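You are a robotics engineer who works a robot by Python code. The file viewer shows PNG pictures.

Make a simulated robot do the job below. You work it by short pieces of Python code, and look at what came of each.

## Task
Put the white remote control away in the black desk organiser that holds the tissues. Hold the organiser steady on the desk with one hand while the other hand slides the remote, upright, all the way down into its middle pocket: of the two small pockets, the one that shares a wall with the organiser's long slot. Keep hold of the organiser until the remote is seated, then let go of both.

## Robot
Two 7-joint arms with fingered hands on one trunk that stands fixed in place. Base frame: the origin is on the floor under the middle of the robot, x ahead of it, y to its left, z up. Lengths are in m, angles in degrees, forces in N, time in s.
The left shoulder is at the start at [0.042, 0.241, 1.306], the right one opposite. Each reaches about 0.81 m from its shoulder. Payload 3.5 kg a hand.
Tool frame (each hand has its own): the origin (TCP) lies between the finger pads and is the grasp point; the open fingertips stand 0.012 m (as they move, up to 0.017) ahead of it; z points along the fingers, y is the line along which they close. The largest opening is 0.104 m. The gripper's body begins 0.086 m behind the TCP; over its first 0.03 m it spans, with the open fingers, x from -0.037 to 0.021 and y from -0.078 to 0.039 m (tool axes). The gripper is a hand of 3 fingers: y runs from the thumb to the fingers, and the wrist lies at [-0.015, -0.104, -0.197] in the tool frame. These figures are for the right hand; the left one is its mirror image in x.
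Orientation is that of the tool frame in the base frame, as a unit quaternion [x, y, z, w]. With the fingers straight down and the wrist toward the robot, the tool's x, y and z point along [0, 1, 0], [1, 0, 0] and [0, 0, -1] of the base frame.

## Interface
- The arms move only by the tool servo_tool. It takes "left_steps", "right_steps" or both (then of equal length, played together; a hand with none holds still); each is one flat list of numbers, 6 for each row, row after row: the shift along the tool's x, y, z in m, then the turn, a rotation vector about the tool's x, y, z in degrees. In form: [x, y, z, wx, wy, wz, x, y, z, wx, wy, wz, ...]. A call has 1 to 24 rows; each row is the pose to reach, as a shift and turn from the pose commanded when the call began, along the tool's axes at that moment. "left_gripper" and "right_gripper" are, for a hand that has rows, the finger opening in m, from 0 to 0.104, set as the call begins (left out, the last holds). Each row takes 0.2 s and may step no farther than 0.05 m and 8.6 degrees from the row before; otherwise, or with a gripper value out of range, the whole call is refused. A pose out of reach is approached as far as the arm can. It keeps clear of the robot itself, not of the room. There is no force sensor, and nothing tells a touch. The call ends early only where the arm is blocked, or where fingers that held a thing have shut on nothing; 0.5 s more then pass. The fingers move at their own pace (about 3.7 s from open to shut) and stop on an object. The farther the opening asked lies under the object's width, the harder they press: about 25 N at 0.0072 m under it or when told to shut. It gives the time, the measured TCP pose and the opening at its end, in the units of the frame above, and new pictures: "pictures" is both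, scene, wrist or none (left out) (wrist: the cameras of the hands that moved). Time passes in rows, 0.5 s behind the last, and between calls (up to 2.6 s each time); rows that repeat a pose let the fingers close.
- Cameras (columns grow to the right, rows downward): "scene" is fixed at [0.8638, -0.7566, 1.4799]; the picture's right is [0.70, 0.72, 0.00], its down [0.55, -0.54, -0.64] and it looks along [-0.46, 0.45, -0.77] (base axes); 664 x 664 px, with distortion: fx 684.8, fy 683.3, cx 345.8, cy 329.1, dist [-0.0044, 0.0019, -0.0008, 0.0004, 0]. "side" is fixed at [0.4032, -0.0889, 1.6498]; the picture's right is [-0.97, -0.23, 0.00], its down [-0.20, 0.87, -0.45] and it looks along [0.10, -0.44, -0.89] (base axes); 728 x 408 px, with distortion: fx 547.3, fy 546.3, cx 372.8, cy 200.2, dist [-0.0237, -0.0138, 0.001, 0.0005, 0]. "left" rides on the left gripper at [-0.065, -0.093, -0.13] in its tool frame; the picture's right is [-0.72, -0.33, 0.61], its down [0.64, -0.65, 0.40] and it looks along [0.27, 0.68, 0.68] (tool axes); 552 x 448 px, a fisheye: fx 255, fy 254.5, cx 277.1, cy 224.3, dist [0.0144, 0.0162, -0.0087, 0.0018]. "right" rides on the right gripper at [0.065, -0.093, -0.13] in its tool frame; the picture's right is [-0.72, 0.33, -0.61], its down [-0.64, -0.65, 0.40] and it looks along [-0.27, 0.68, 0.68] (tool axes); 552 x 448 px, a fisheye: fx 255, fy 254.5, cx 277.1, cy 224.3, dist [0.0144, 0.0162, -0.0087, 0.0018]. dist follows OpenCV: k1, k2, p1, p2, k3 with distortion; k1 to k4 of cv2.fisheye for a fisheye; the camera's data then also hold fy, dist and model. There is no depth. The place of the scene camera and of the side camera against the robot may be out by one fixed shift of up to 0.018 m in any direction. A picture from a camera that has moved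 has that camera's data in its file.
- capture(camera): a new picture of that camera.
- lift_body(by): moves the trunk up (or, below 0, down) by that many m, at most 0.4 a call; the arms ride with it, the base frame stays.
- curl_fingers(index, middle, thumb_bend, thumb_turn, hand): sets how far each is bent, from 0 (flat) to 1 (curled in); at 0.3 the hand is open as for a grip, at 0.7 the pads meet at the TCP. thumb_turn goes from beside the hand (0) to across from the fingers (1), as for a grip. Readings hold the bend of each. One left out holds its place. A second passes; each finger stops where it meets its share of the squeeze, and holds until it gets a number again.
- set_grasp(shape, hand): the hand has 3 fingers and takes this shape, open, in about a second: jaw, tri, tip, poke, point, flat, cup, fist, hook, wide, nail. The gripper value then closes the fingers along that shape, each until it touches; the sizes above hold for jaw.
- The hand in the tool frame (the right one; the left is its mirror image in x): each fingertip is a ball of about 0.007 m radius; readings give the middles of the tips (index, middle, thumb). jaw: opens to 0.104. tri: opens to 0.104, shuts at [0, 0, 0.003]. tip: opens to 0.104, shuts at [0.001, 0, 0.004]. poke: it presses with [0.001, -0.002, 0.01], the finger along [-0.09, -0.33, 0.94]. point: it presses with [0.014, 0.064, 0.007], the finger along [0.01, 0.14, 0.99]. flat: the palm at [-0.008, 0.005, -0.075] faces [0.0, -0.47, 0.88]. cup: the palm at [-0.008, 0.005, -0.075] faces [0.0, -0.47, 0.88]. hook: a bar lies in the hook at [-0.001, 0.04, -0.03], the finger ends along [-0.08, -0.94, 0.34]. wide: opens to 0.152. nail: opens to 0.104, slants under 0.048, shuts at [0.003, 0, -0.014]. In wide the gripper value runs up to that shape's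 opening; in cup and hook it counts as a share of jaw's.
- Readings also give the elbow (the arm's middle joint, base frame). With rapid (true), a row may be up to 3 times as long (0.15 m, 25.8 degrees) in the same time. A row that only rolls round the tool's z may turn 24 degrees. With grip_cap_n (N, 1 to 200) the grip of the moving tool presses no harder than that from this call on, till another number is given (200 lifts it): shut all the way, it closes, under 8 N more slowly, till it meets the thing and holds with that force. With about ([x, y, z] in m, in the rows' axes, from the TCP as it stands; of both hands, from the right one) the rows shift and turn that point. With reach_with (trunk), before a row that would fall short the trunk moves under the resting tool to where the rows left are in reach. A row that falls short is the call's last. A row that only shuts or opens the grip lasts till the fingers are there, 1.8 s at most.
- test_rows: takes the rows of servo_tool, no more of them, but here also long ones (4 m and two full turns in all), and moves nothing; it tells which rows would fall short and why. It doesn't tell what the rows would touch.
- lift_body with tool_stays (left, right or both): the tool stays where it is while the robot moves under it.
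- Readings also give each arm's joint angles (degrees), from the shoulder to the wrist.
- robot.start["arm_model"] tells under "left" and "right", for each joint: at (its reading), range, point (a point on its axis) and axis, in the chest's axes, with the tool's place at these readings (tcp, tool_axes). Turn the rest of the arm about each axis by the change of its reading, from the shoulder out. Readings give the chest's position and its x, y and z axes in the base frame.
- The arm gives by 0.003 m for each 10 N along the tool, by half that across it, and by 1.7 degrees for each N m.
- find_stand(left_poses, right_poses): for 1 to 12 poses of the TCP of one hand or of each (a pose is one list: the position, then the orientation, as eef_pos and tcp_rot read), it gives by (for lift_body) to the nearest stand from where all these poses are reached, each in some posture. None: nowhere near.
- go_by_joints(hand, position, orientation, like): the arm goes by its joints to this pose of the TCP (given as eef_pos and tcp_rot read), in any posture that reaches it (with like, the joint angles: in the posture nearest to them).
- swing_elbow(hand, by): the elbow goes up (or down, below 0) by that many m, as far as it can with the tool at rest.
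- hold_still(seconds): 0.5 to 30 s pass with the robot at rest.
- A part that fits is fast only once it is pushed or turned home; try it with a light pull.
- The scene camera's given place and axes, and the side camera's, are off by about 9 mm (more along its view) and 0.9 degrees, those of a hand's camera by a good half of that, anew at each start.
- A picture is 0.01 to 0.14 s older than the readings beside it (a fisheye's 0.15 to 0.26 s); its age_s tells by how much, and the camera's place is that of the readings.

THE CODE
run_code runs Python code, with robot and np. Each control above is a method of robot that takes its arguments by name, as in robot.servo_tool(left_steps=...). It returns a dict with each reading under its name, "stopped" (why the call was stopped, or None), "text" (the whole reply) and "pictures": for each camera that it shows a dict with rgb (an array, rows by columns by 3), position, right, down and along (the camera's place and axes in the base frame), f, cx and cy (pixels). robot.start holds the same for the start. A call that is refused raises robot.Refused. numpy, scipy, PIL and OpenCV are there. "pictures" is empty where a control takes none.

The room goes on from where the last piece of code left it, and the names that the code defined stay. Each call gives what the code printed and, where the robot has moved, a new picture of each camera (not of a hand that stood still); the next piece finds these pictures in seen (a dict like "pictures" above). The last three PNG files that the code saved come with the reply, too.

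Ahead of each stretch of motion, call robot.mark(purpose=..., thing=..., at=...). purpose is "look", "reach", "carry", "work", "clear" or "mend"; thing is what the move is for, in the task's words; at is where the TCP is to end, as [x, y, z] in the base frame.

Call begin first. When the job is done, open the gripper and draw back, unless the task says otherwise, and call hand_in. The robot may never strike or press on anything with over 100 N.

Request:
begin()

```text
The code runs in /workdir/runs/start0.
time_s: 0.0
left_eef_pos: [0.343, -0.0538, 0.9977]
left_tcp_rot: [0.707, 0.707, 0.0, -0.001]
left_finger_gap: 0.1036
left_shape: jaw
left_bend: [0.3, 0.3, 0.3, 0.97]
left_fingertips: [[-0.0058, 0.0579, 0.0032], [0.0099, 0.059, 0.0037], [0.0002, -0.0595, 0.0024]]
left_joint angles: [33.7, -2.7, -67.1, 115.4, -8.1, -115.1, 63.5]
left_elbow: [0.2038, 0.2015, 1.0516]
right_eef_pos: [0.3647, -0.4006, 0.9552]
right_tcp_rot: [0.707, 0.707, -0.001, 0.0]
right_finger_gap: 0.1035
right_shape: jaw
right_bend: [0.3, 0.3, 0.3, 0.97]
right_fingertips: [[0.0057, 0.0576, 0.0033], [-0.0109, 0.0584, 0.004], [0.0001, -0.0591, 0.0024]]
right_joint angles: [-23.7, 55.0, 14.8, 125.1, 41.4, -60.4, 23.8]
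right_elbow: [-0.0124, -0.4937, 1.1445]
trunk travel left (down, up): [-0.401, 0.353]
chest position: [0.0221, 0.0006, 1.308]
chest axes: [[0.9981, 0.0, -0.0608], [0.0, 1.0, 0.0], [0.0608, 0.0, 0.9981]]
at 0 s; pictures: scene, right, left, side
```

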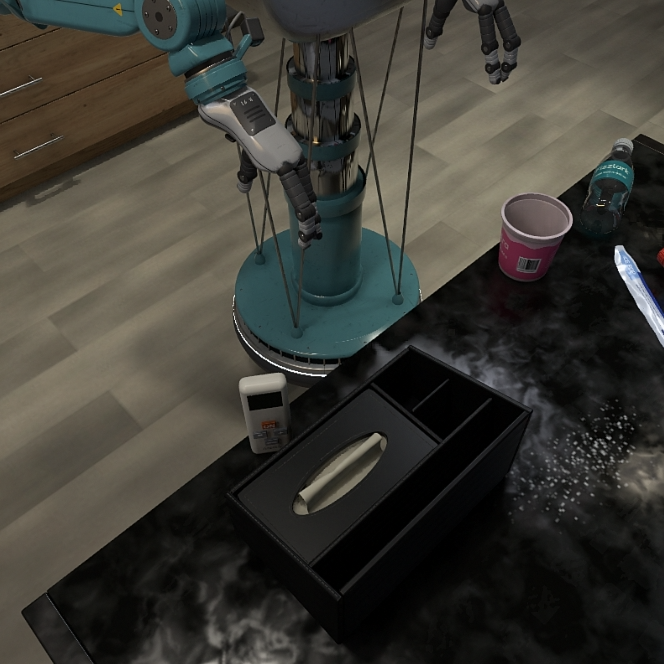

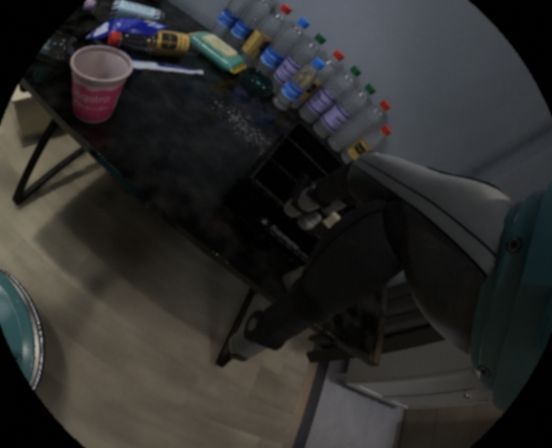

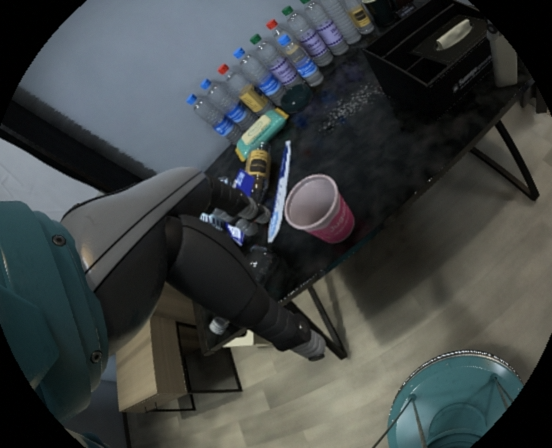

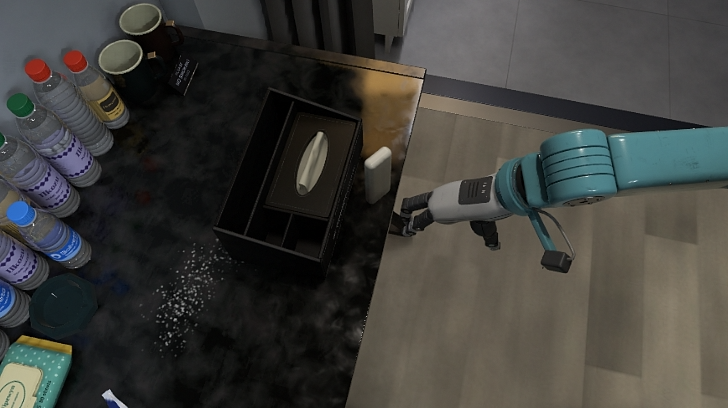

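```python
import cv2, json
from PIL import Image
S=robot.start
print(S.keys())
for k,v in S['pictures'].items():
    print(k,{a:(b if a!='rgb' else b.shape) for a,b in v.items()})
print(json.dumps(S['arm_model'],default=str))
def crop(p,box,scale,name,gamma=0.5):
    im=p['rgb'][box[1]:box[3],box[0]:box[2]].astype(np.float32)/255
    im=(np.clip(im,0,1)**gamma*255).astype(np.uint8)
    im=cv2.resize(im,None,fx=scale,fy=scale,interpolation=cv2.INTER_CUBIC)
    Image.fromarray(im).save(name)
crop(S['pictures']['scene'],(200,320,560,660),3,'a.png')
crop(S['pictures']['side'],(190,60,440,300),4,'b.png')
crop(S['pictures']['left'],(340,0,552,150),5,'c.png')
```

```text
dict_keys(['stopped', 'text', 'time_s', 'left_eef_pos', 'left_tcp_rot', 'left_finger_gap', 'left_shape', 'left_bend', 'left_fingertips', 'left_joint angles', 'left_elbow', 'right_eef_pos', 'right_tcp_rot', 'right_finger_gap', 'right_shape', 'right_bend', 'right_fingertips', 'right_joint angles', 'right_elbow', 'trunk travel left (down, up)', 'chest position', 'chest axes', 'pictures', 'arm_model'])
scene {'position': array([ 0.8638, -0.7566,  1.4799]), 'right': array([0.6984, 0.7157, 0.    ]), 'down': array([ 0.5492, -0.5359, -0.6412]), 'along': array([-0.459 ,  0.4478, -0.7673]), 'f': 684.8, 'cx': 345.8, 'cy': 329.1, 'fy': 683.3, 'dist': array([-0.0044,  0.0019, -0.0008,  0.0004,  0.    ]), 'model': 'radial', 'age_s': 0.036, 'rgb': (664, 664, 3)}
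right {'position': array([ 0.2714, -0.3358,  1.0845]), 'right': array([ 0.328 , -0.7183,  0.6136]), 'down': array([-0.652 , -0.6422, -0.4032]), 'along': array([ 0.6837, -0.2678, -0.6789]), 'f': 255.0, 'cx': 277.1, 'cy': 224.3, 'fy': 254.5, 'dist': array([ 0.0144,  0.0162, -0.0087,  0.0018]), 'model': 'fisheye', 'age_s': 0.231, 'rgb': (448, 552, 3)}
left {'position': array([ 0.2484, -0.1192,  1.1276]), 'right': array([-0.3248, -0.7189, -0.6146]), 'down': array([-0.6518,  0.641 , -0.4053]), 'along': array([ 0.6854,  0.269 , -0.6767]), 'f': 255.0, 'cx': 277.1, 'cy': 224.3, 'fy': 254.5, 'dist': array([ 0.0144,  0.0162, -0.0087,  0.0018]), 'model': 'fisheye', 'age_s': 0.223, 'rgb': (448, 552, 3)}
side {'position': array([ 0.4032, -0.0889,  1.6498]), 'right': array([-0.9741, -0.2261,  0.    ]), 'down': array([-0.2022,  0.8714, -0.447 ]), 'along': array([ 0.1011, -0.4355, -0.8945]), 'f': 547.3, 'cx': 372.8, 'cy': 200.2, 'fy': 546.3, 'dist': array([-0.0237, -0.0138,  0.001 ,  0.0005,  0.    ]), 'model': 'radial', 'age_s': 0.098, 'rgb': (408, 728, 3)}
{"left": {"at": [33.67, -2.67, -67.13, 115.45, -8.1, -115.07, 63.52], "range": [[-66.0, 170.0], [-23.0, 147.0], [-147.0, 147.0], [2.0, 144.0], [-164.0, 164.0], [-115.0, 115.0], [-172.0, 172.0]], "point": [[0.02, 0.1735, 0.0], [0.02, 0.2405, 0.0], [0.0701, 0.2363, -0.0752], [0.1956, 0.2, -0.2435], [0.2166, 0.1152, -0.21], [0.2228, -0.0383, -0.0994], [0.2585, -0.0383, -0.1412]], "axis": [[0.0, -1.0, 0.0], [0.8322, 0.0, 0.5544], [-0.5538, 0.0465, 0.8313], [-0.7768, -0.3881, -0.4958], [-0.0326, 0.8112, -0.5839], [-0.6805, -0.4459, -0.5814], [-0.6492, -0.001, 0.7606]], "slides": [false, false, false, false, false, false, false], "tcp": [0.339, -0.0532, -0.29], "tool_axes": [[-0.0007, 1.0, 0.0007], [0.9982, 0.0006, 0.0607], [0.0607, 0.0008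, -0.9982]]}, "right": {"at": [-23.72, 55.03, 14.84, 125.09, 41.41, -60.4, 23.77], "range": [[-66.0, 170.0], [-23.0, 147.0], [-147.0, 147.0], [2.0, 144.0], [-164.0, 164.0], [-115.0, 115.0], [-172.0, 172.0]], "point": [[0.02, -0.1735, 0.0], [0.02, -0.2405, 0.0], [-0.0009, -0.3147, -0.0475], [-0.0217, -0.4919, -0.1639], [0.0714, -0.4823, -0.167], [0.2466, -0.4159, -0.1403], [0.2824, -0.4159, -0.1822]], "axis": [[0.0, -1.0, 0.0], [-0.9155, 0.0, 0.4022], [-0.2305, -0.8195, -0.5247], [0.0841, -0.554, 0.8282], [0.9258, 0.3509, 0.1407], [0.3068, -0.9149, 0.2625], [0.6493, -0.0005, -0.7606]], "slides": [false, false, false, false, false, false, false], "tcp": [0.3629, -0.4009, -0.3309], "tool_axes": [[-0.0003, 1.0, -0.0009], [0.9981, 0.0004, 0.0608], [0.0608, -0.0009, -0.9981]]}}
at 0 s; pictures: a.png, b.png, c.png
```

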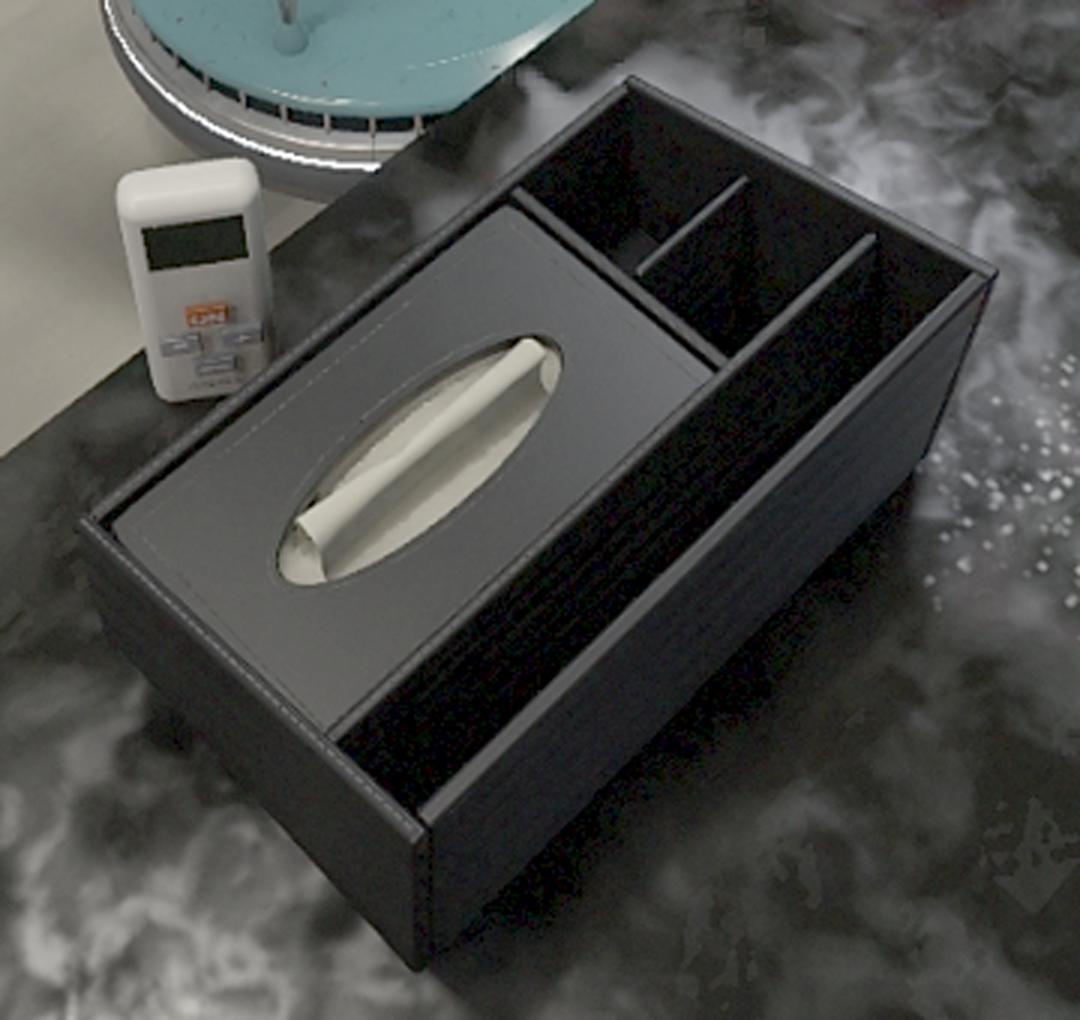

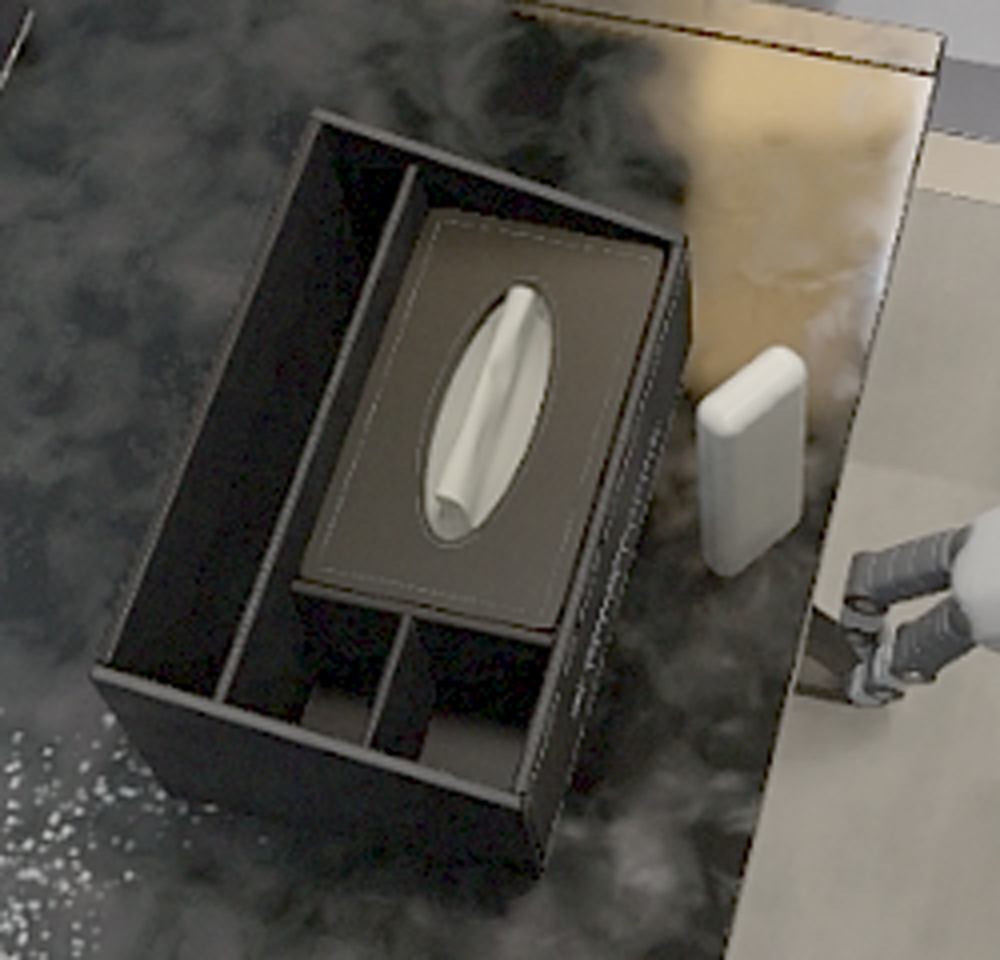

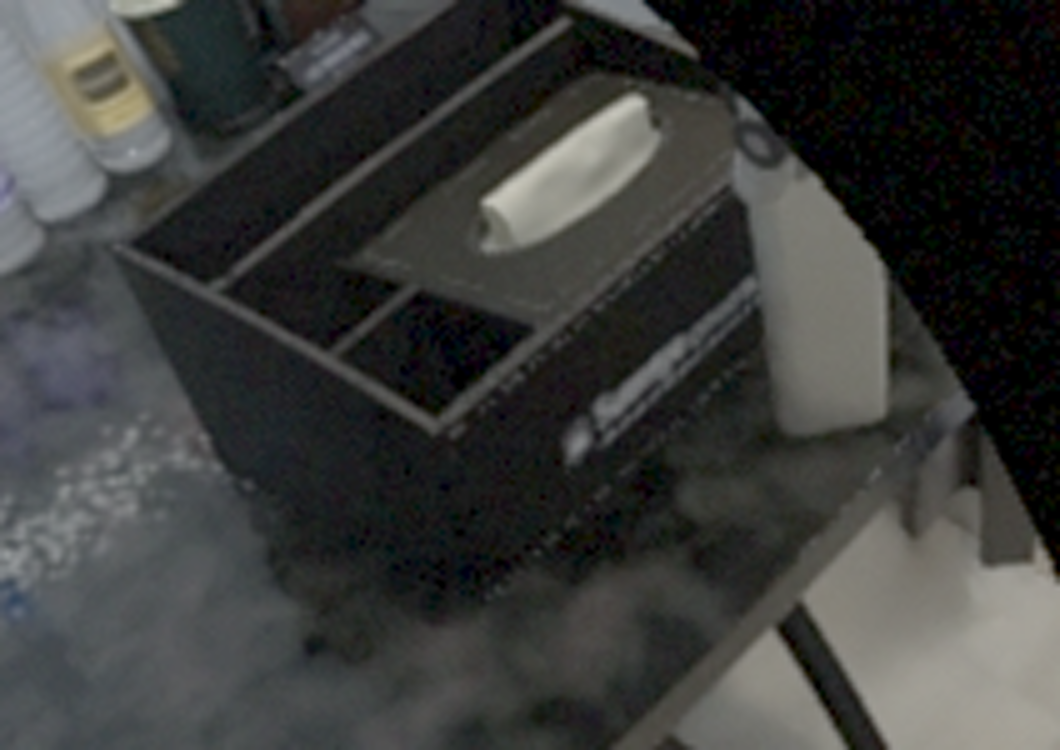

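```python
from scipy.spatial.transform import Rotation as Rot
from scipy.optimize import least_squares
def camR(p): return np.array([p['right'],p['down'],p['along']]).T
def Kmat(p): return np.array([[p['f'],0,p['cx']],[0,p['fy'],p['cy']],[0,0,1.]])
def ray(p,uv):
    uv=np.array(uv,float).reshape(1,1,2)
    if p['model']=='fisheye': n=cv2.fisheye.undistortPoints(uv,Kmat(p),np.array(p['dist']))
    else: n=cv2.undistortPoints(uv,Kmat(p),np.array(p['dist']))
    d=camR(p)@np.array([n[0,0,0],n[0,0,1],1]); return np.array(p['position']),d/np.linalg.norm(d)
def proj(p,X):
    X=np.atleast_2d(np.array(X,float)); Xc=(X-p['position'])@camR(p)
    k=p['dist']
    if p['model']=='fisheye':
        r=np.hypot(Xc[:,0],Xc[:,1]); th=np.arctan2(r,Xc[:,2]); td=th*(1+k[0]*th**2+k[1]*th**4+k[2]*th**6+k[3]*th**8)
        x=Xc[:,0]/r*td;y=Xc[:,1]/r*td
    else:
        a=Xc[:,0]/Xc[:,2];b=Xc[:,1]/Xc[:,2];r2=a*a+b*b;g=1+k[0]*r2+k[1]*r2**2+k[4]*r2**3
        x=a*g+2*k[2]*a*b+k[3]*(r2+2*a*a);y=b*g+k[2]*(r2+2*b*b)+2*k[3]*a*b
    return np.stack([p['f']*x+p['cx'],p['fy']*y+p['cy']],1)
def tri(obs):
    A=np.zeros((3,3));b=np.zeros(3);rs=[ray(p,uv) for p,uv in obs]
    for o,d in rs:
        M=np.eye(3)-np.outer(d,d);A+=M;b+=M@o
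    X=np.linalg.solve(A,b)
    return X,[np.linalg.norm(np.cross(X-o,d)) for o,d in rs]
def onz(p,uv,z):
    o,d=ray(p,uv);return o+d*(z-o[2])/d[2]
def un(u,v,box,s): return ((u+.5)/s-.5+box[0],(v+.5)/s-.5+box[1])
P=S['pictures']
sa=lambda u,v:un(u,v,(200,320),3); sb=lambda u,v:un(u,v,(190,60),4); sc=lambda u,v:un(u,v,(340,0),5)
pts={
'near_left':dict(scene=sa(631,80),side=sb(523,802),left=sc(435,428)),
'far_left':dict(scene=sa(992,272),side=sb(98,672),left=sc(118,250)),
'far_right':dict(scene=sa(422,830),side=sb(318,115)),
'near_right':dict(scene=sa(84,524),side=sb(682,238)),
'longdiv_left':dict(scene=sa(871,237),side=sb(221,699),left=sc(217,287)),
'longdiv_right':dict(side=sb(413,168),left=sc(570,20)),
'smalldiv_left':dict(scene=sa(744,180),left=sc(335,353)),
'smalldiv_right':dict(side=sb(407,618),left=sc(414,288),scene=sa(639,274)),
'cross_near':dict(scene=sa(516,191),side=sb(552,639)),
'cross_far':dict(side=sb(294,585),left=sc(345,264)),
'tissue_l':dict(scene=sa(533,343),side=sb(450,495),left=sc(488,203)),
'tissue_r':dict(scene=sa(305,522),side=sb(521,288),left=sc(640,97)),
'rem_top':dict(scene=sa(187,180),side=sb(750,385)),
}
np.set_printoptions(precision=4,suppress=True,linewidth=160)
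for k,o in pts.items():
    X,e=tri([(P[c],uv) for c,uv in o.items()]);print(k,X,np.array(e))
crop(P['scene'],(210,130,350,270),7,'a.png',0.6)
crop(P['side'],(370,160,530,280),7,'b.png',0.6)
crop(P['scene'],(405,0,545,110),7,'c.png',0.6)
```

```text
near_left [ 0.5518 -0.3555  0.8438] [0.0069 0.0052 0.0037]
far_left [ 0.7155 -0.3573  0.8839] [0.008  0.0037 0.0063]
far_right [ 0.716  -0.6252  0.8924] [0.0046 0.0046]
near_right [ 0.5549 -0.6262  0.85  ] [0.0044 0.0044]
longdiv_left [ 0.6715 -0.3644  0.867 ] [0.0084 0.0026 0.0071]
longdiv_right [ 0.6784 -0.6355  0.8535] [0.0017 0.0017]
smalldiv_left [ 0.6149 -0.3637  0.847 ] [0.008 0.008]
smalldiv_right [ 0.617  -0.4209  0.8446] [0.005  0.0043 0.0057]
cross_near [ 0.5602 -0.4258  0.8494] [0.0045 0.0045]
cross_far [ 0.672  -0.4365  0.8294] [0.0002 0.0002]
tissue_l [ 0.6142 -0.4736  0.8547] [0.0052 0.0058 0.0037]
tissue_r [ 0.6099 -0.5776  0.8547] [0.0058 0.0066 0.0058]
rem_top [ 0.5018 -0.5302  0.8999] [0.0036 0.0036]
at 0 s; pictures: a.png, b.png, c.png
```

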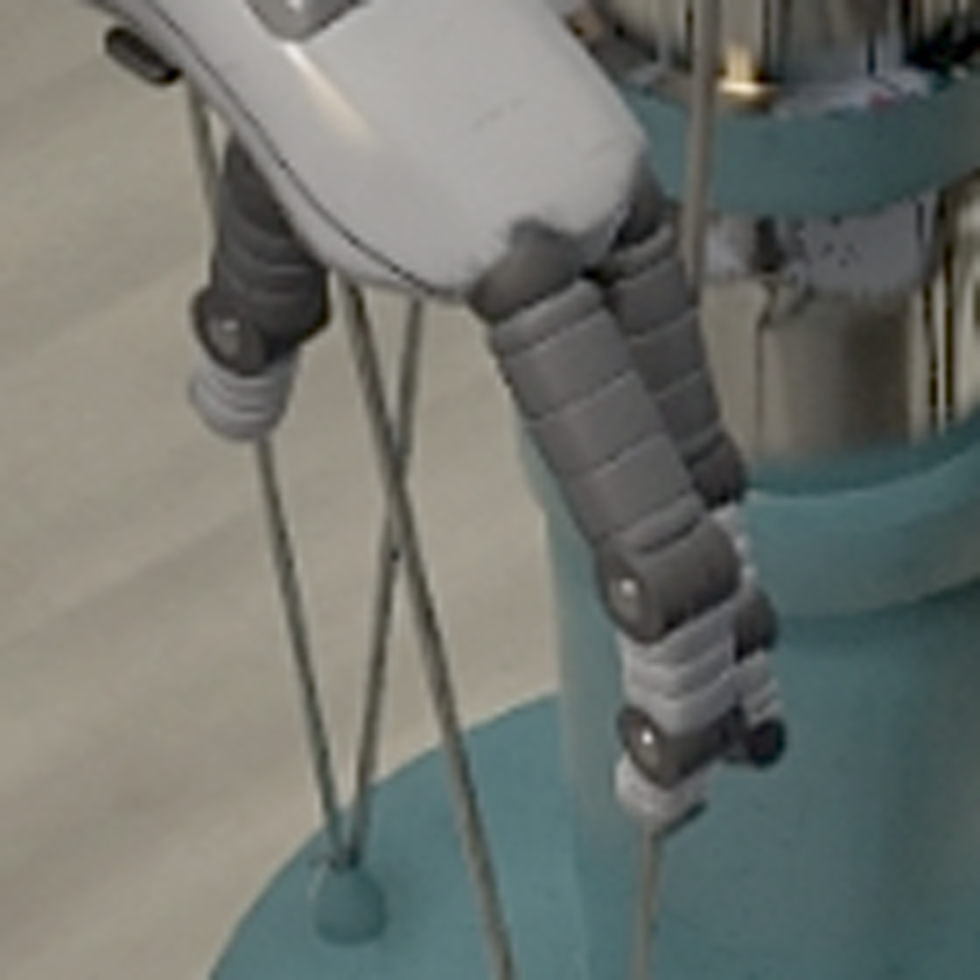

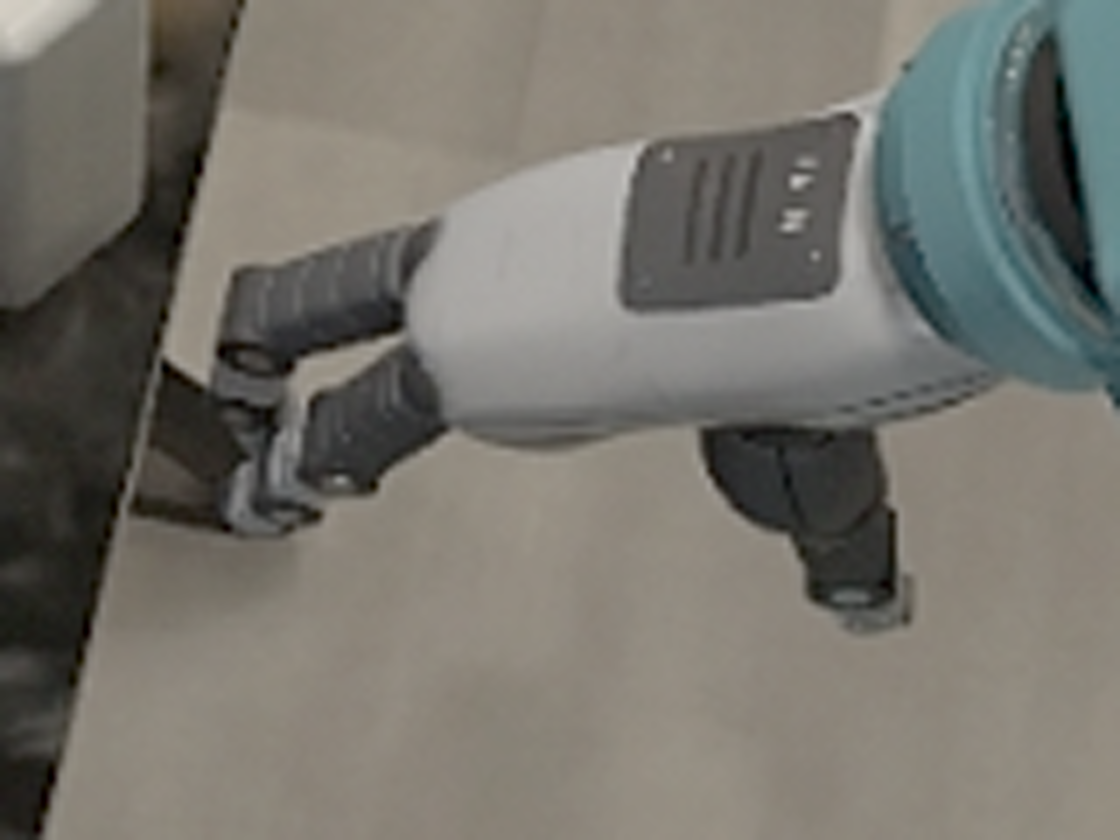

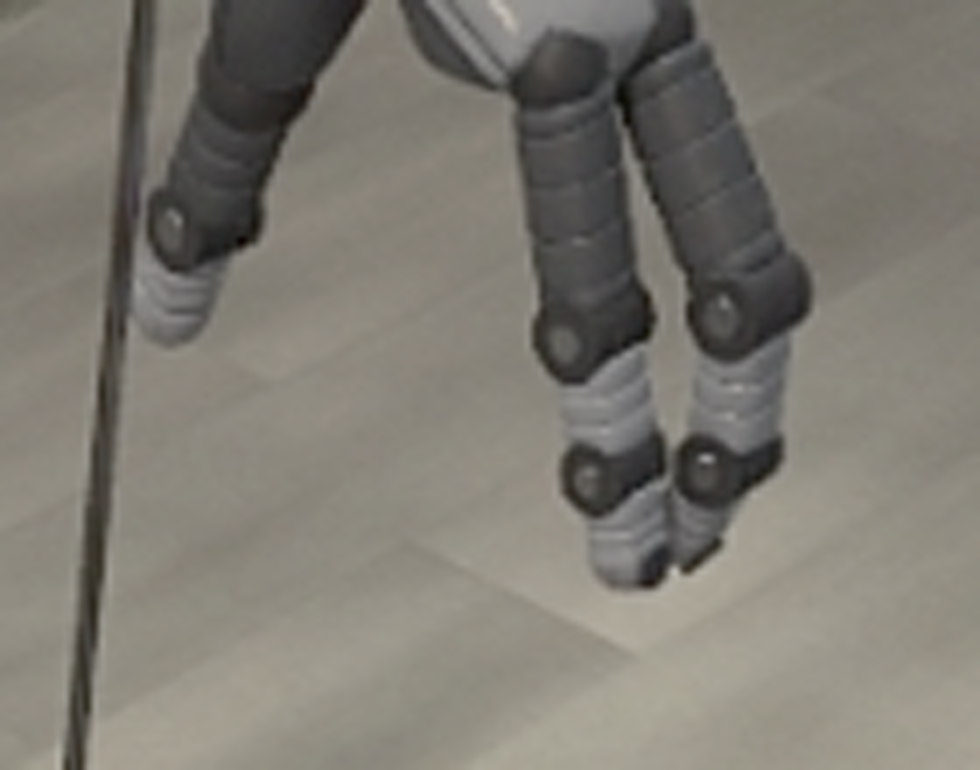

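```python
def avgcap(cam,n=6):
    acc=None
    for i in range(n):
        r=robot.capture(camera=cam); p=r['pictures'][cam]
        acc=p['rgb'].astype(np.float32) if acc is None else acc+p['rgb']
    q=dict(p);q['rgb']=acc/n;q['read']={k:v for k,v in r.items() if k!='pictures'};return q
P0={c:avgcap(c,8) for c in ['scene','side','left','right']}
print(P0['scene']['read'])
def tips(r,h):
    R=Rot.from_quat(r[h+'_tcp_rot']).as_matrix();return np.array(r[h+'_eef_pos'])+np.array(r[h+'_fingertips'])@R.T
def crop(p,box,scale,name,gamma=0.5,marks=None,lines=None,grid=0,gain=1):
    im=p['rgb'][box[1]:box[3],box[0]:box[2]].astype(np.float32)/255*gain
    im=cv2.resize(np.clip(im,0,1)**gamma,None,fx=scale,fy=scale,interpolation=cv2.INTER_CUBIC)
    im=np.ascontiguousarray((np.clip(im,0,1)*255).astype(np.uint8))
    f=lambda uv:(int(round((uv[0]-box[0]+.5)*scale-.5)),int(round((uv[1]-box[1]+.5)*scale-.5)))
    if marks is not None:
        for uv in proj(p,marks): cv2.drawMarker(im,f(uv),(255,0,0),cv2.MARKER_CROSS,12,1)
    if lines is not None:
        for a,b in lines:
            uv=proj(p,np.linspace(a,b,12))
            for i in range(11): cv2.line(im,f(uv[i]),f(uv[i+1]),(0,255,0),1,cv2.LINE_AA)
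    if name: Image.fromarray(im).save(name)
    return im
T=np.vstack([tips(S,'left'),tips(S,'right')])
print(T)
a=crop(P0['scene'],(210,130,350,270),5,None,0.6,T)
b=crop(P0['side'],(380,140,520,280),5,None,0.6,T)
c=crop(P0['scene'],(405,0,545,140),5,None,0.6,T)
Image.fromarray(np.hstack([a,b,c])).save('a.png')
crop(P0['right'],(0,0,420,400),3,'b.png',0.5,T[3:])
crop(P0['left'],(150,0,552,400),3,'c.png',0.5,T)
```

```text
{'stopped': None, 'text': 'taken', 'taken': ''}
[[ 0.4009 -0.0596  0.9944]
 [ 0.402  -0.0439  0.9939]
 [ 0.2835 -0.0536  0.9954]
 [ 0.4223 -0.3949  0.9518]
 [ 0.4231 -0.4115  0.9511]
 [ 0.3056 -0.4005  0.9529]]
at 0 s; pictures: b.png, c.png
```

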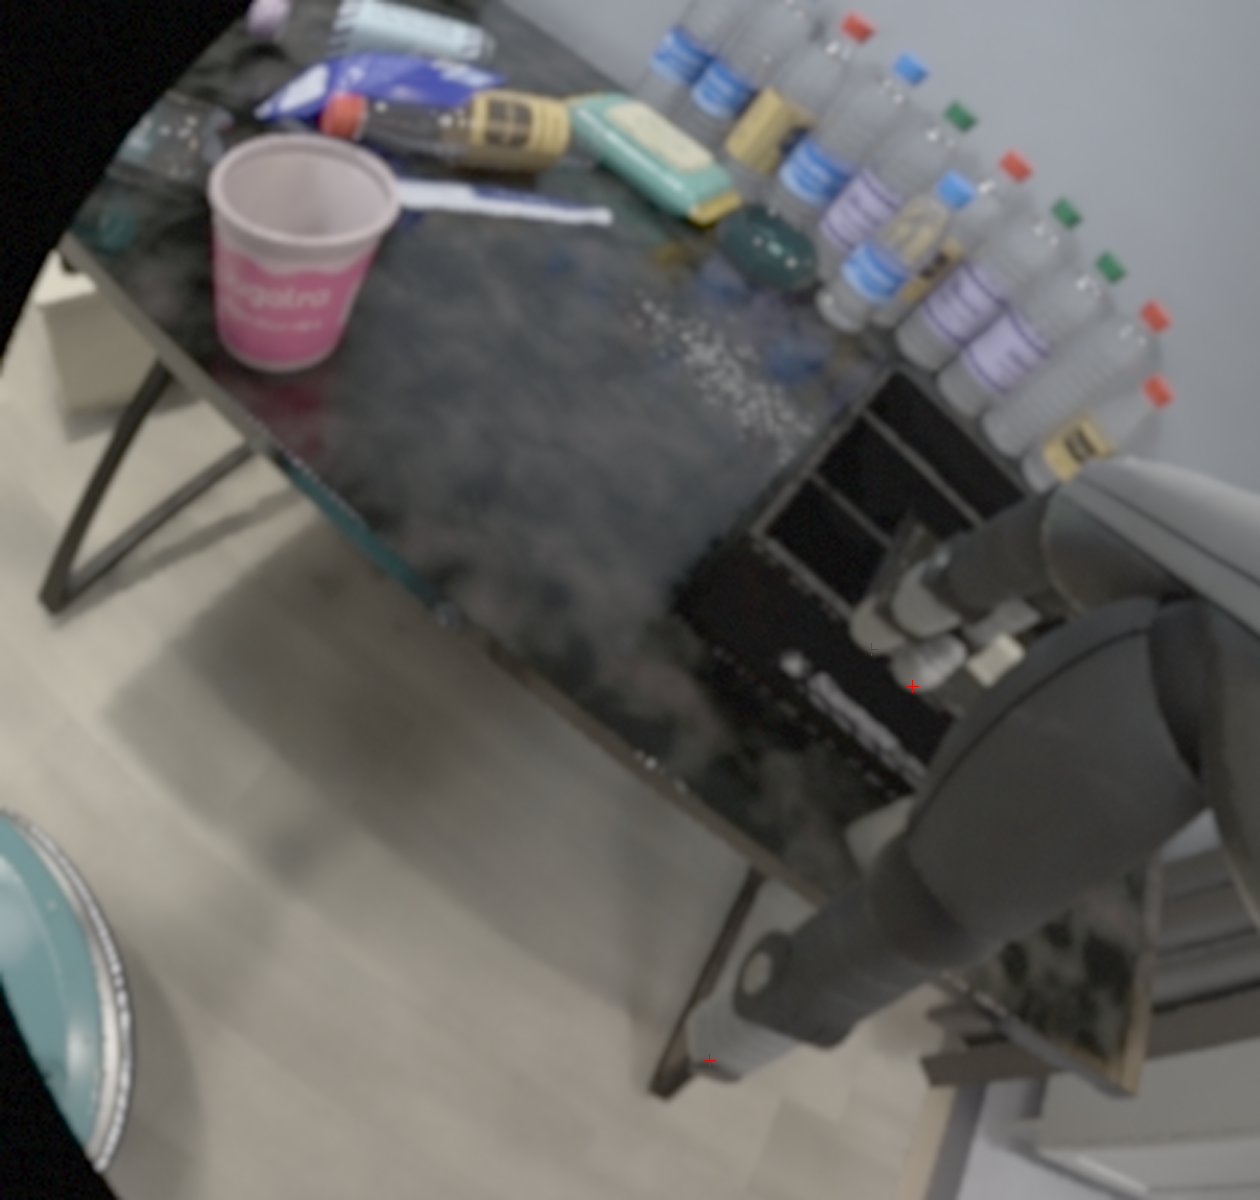

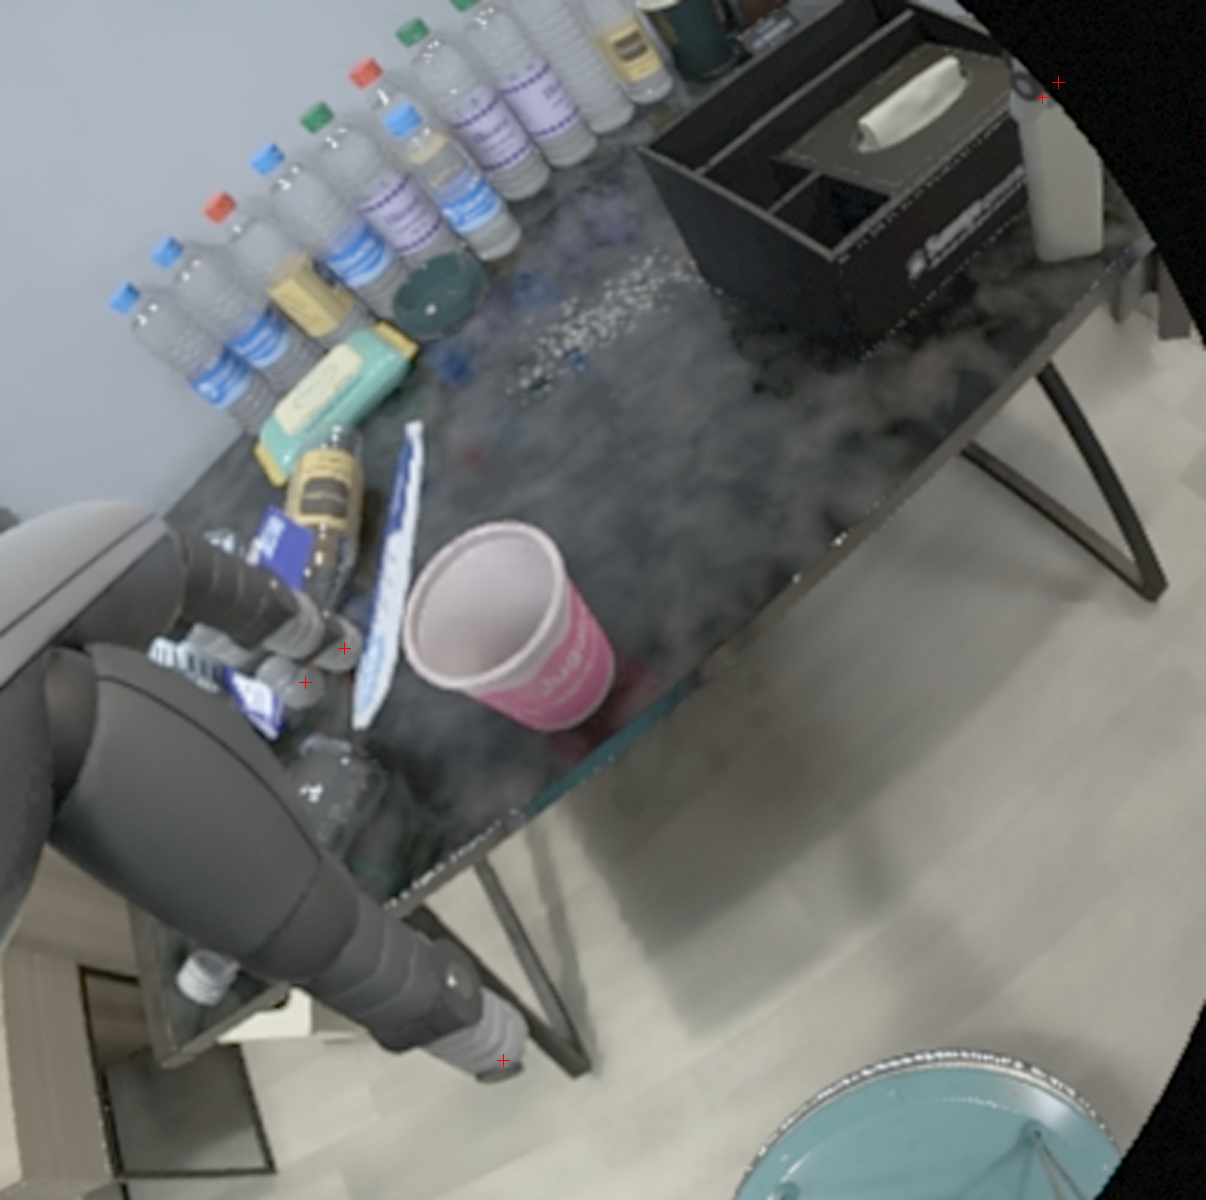

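```python
Image.fromarray(np.hstack([a,b,c])).save('d.png')
crop(P0['right'],(205,105,345,305),6,'e.png',0.45,T[3:],gain=1.5)
crop(P0['left'],(350,0,550,130),6,'f.png',0.5,T,gain=1.5)
```

```text
at 0 s; pictures: e.png, f.png
```

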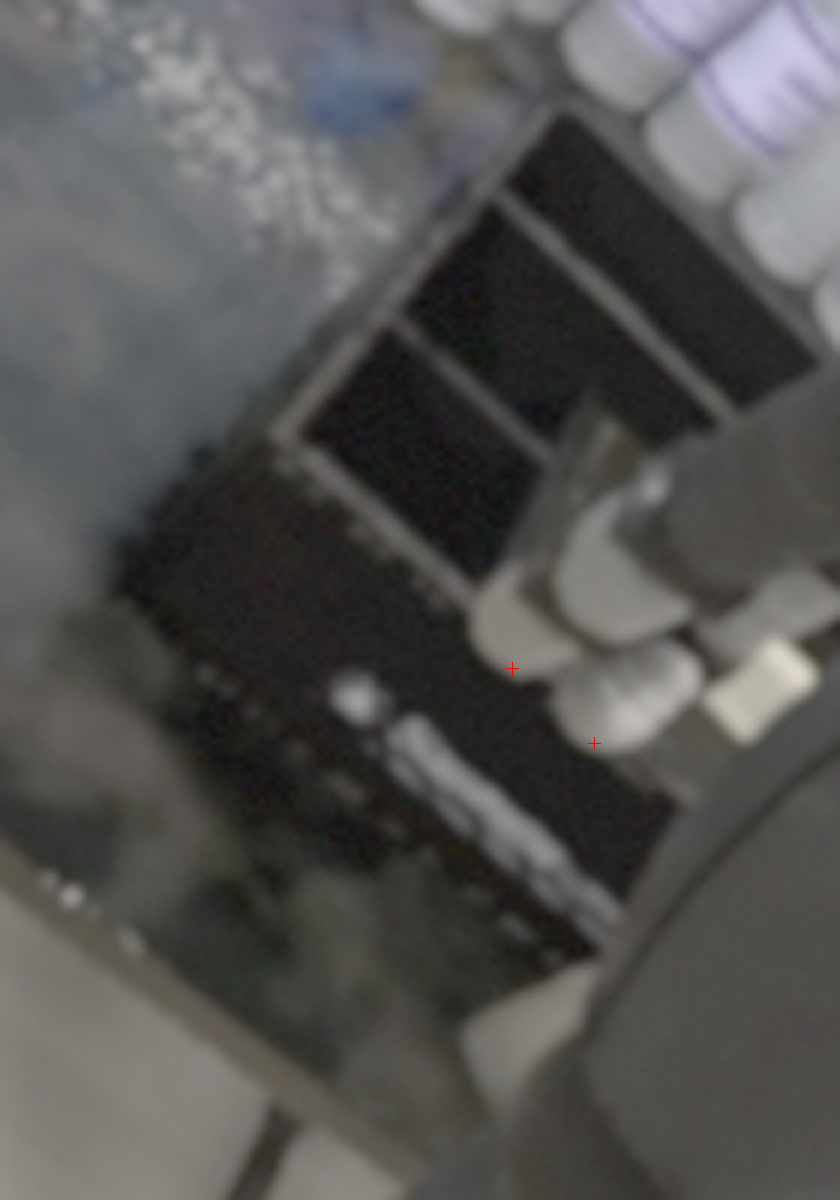

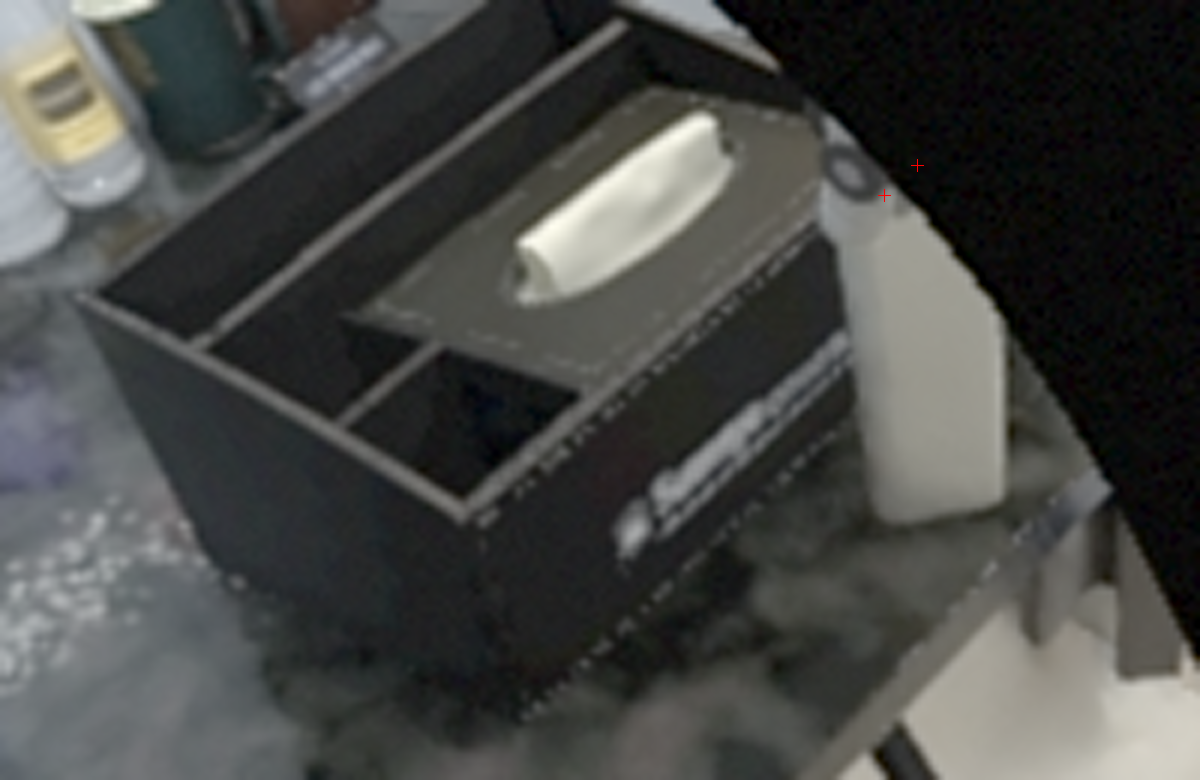

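```python
crop(P0['scene'],(220,160,340,260),8,'a.png',0.6,T)
crop(P0['side'],(380,180,520,270),8,'b.png',0.6,T)
crop(P0['scene'],(410,0,530,100),8,'c.png',0.6,T)
```

```text
at 0 s; pictures: a.png, b.png, c.png
```

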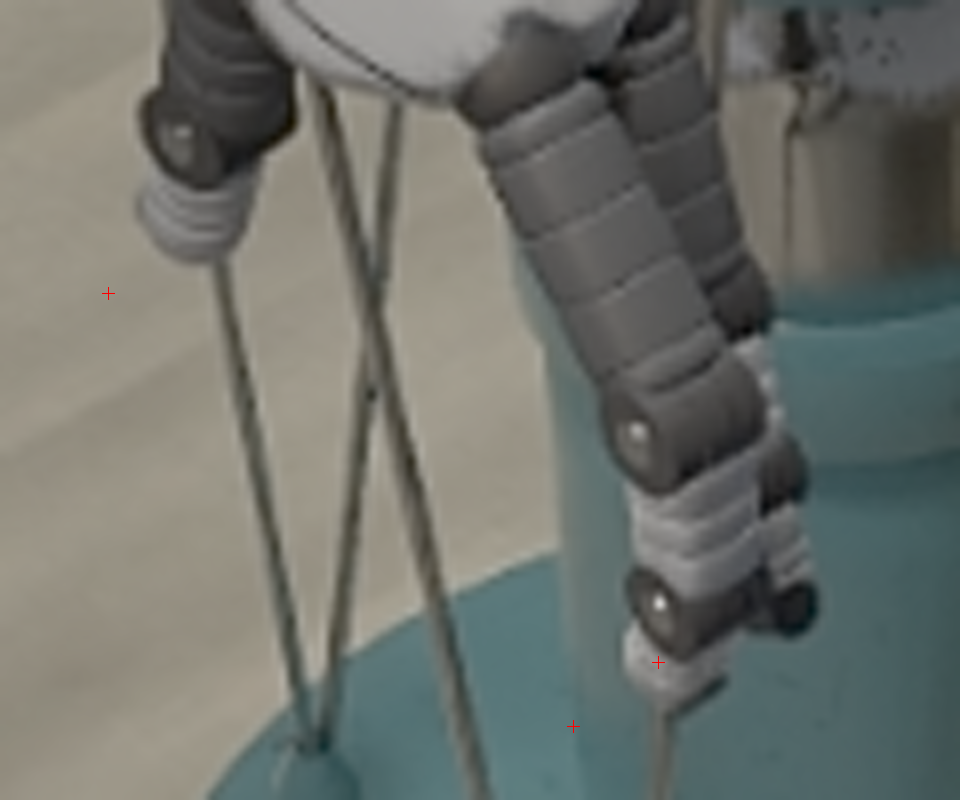

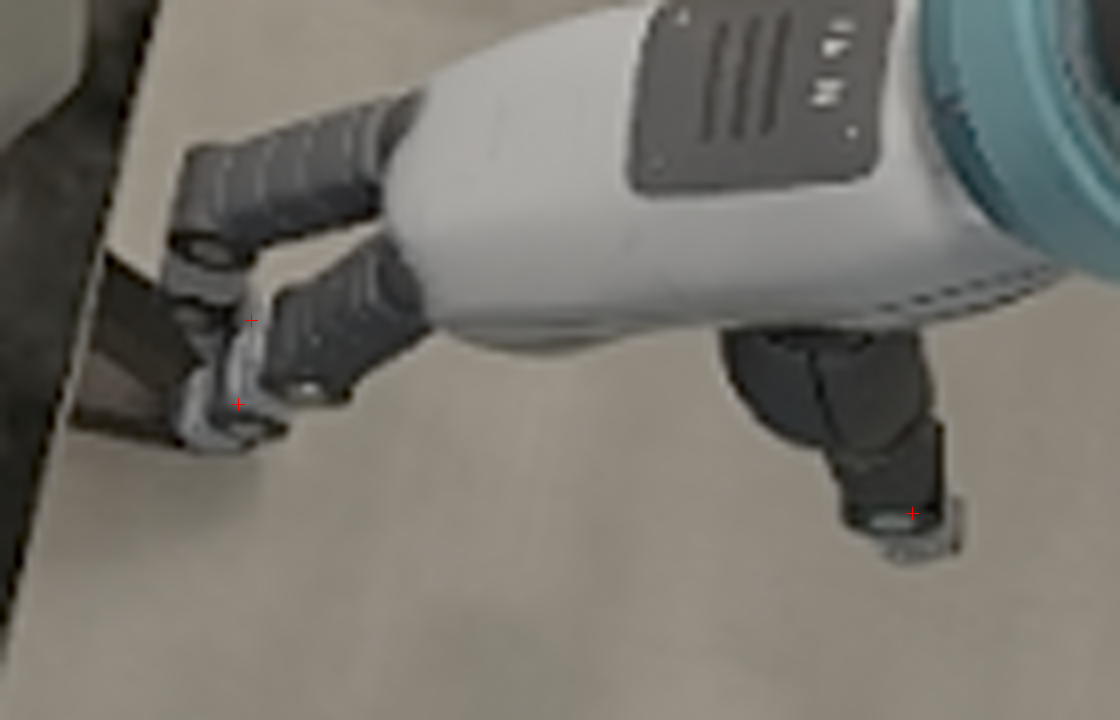

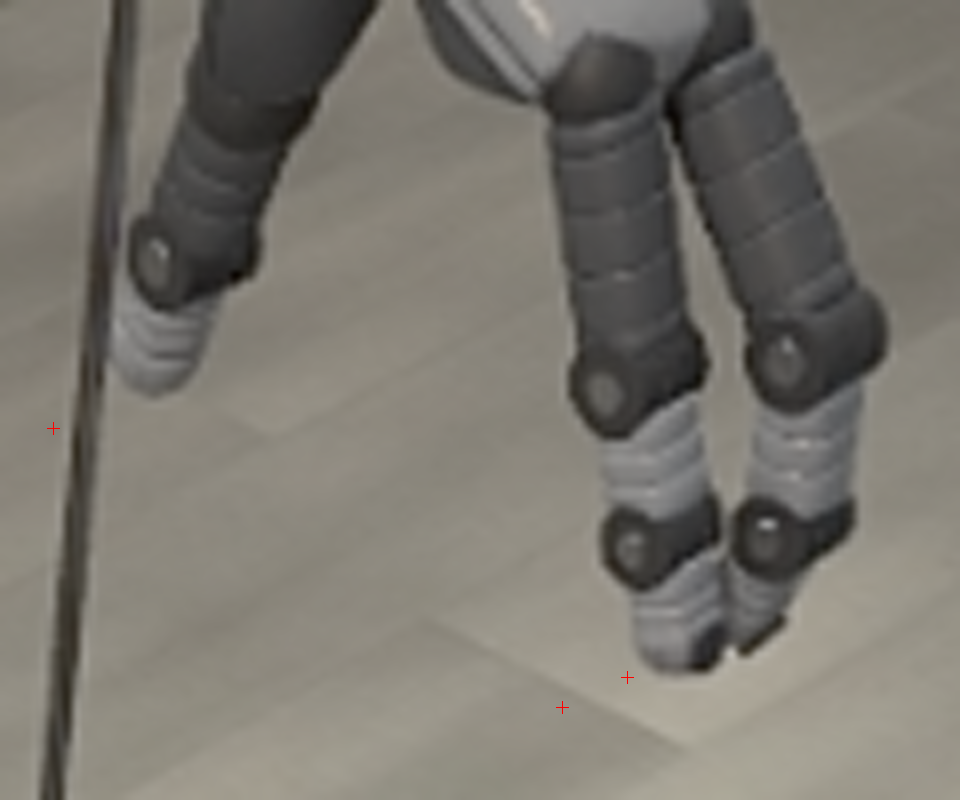

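```python
crop(P0['scene'],(360,335,545,495),6,'a.png',0.45,gain=1.8)
crop(P0['side'],(205,185,345,295),8,'b.png',0.45,gain=2)
crop(P0['scene'],(215,360,375,540),6,'c.png',0.5,gain=1.3)
```

```text
at 0 s; pictures: a.png, b.png, c.png
```

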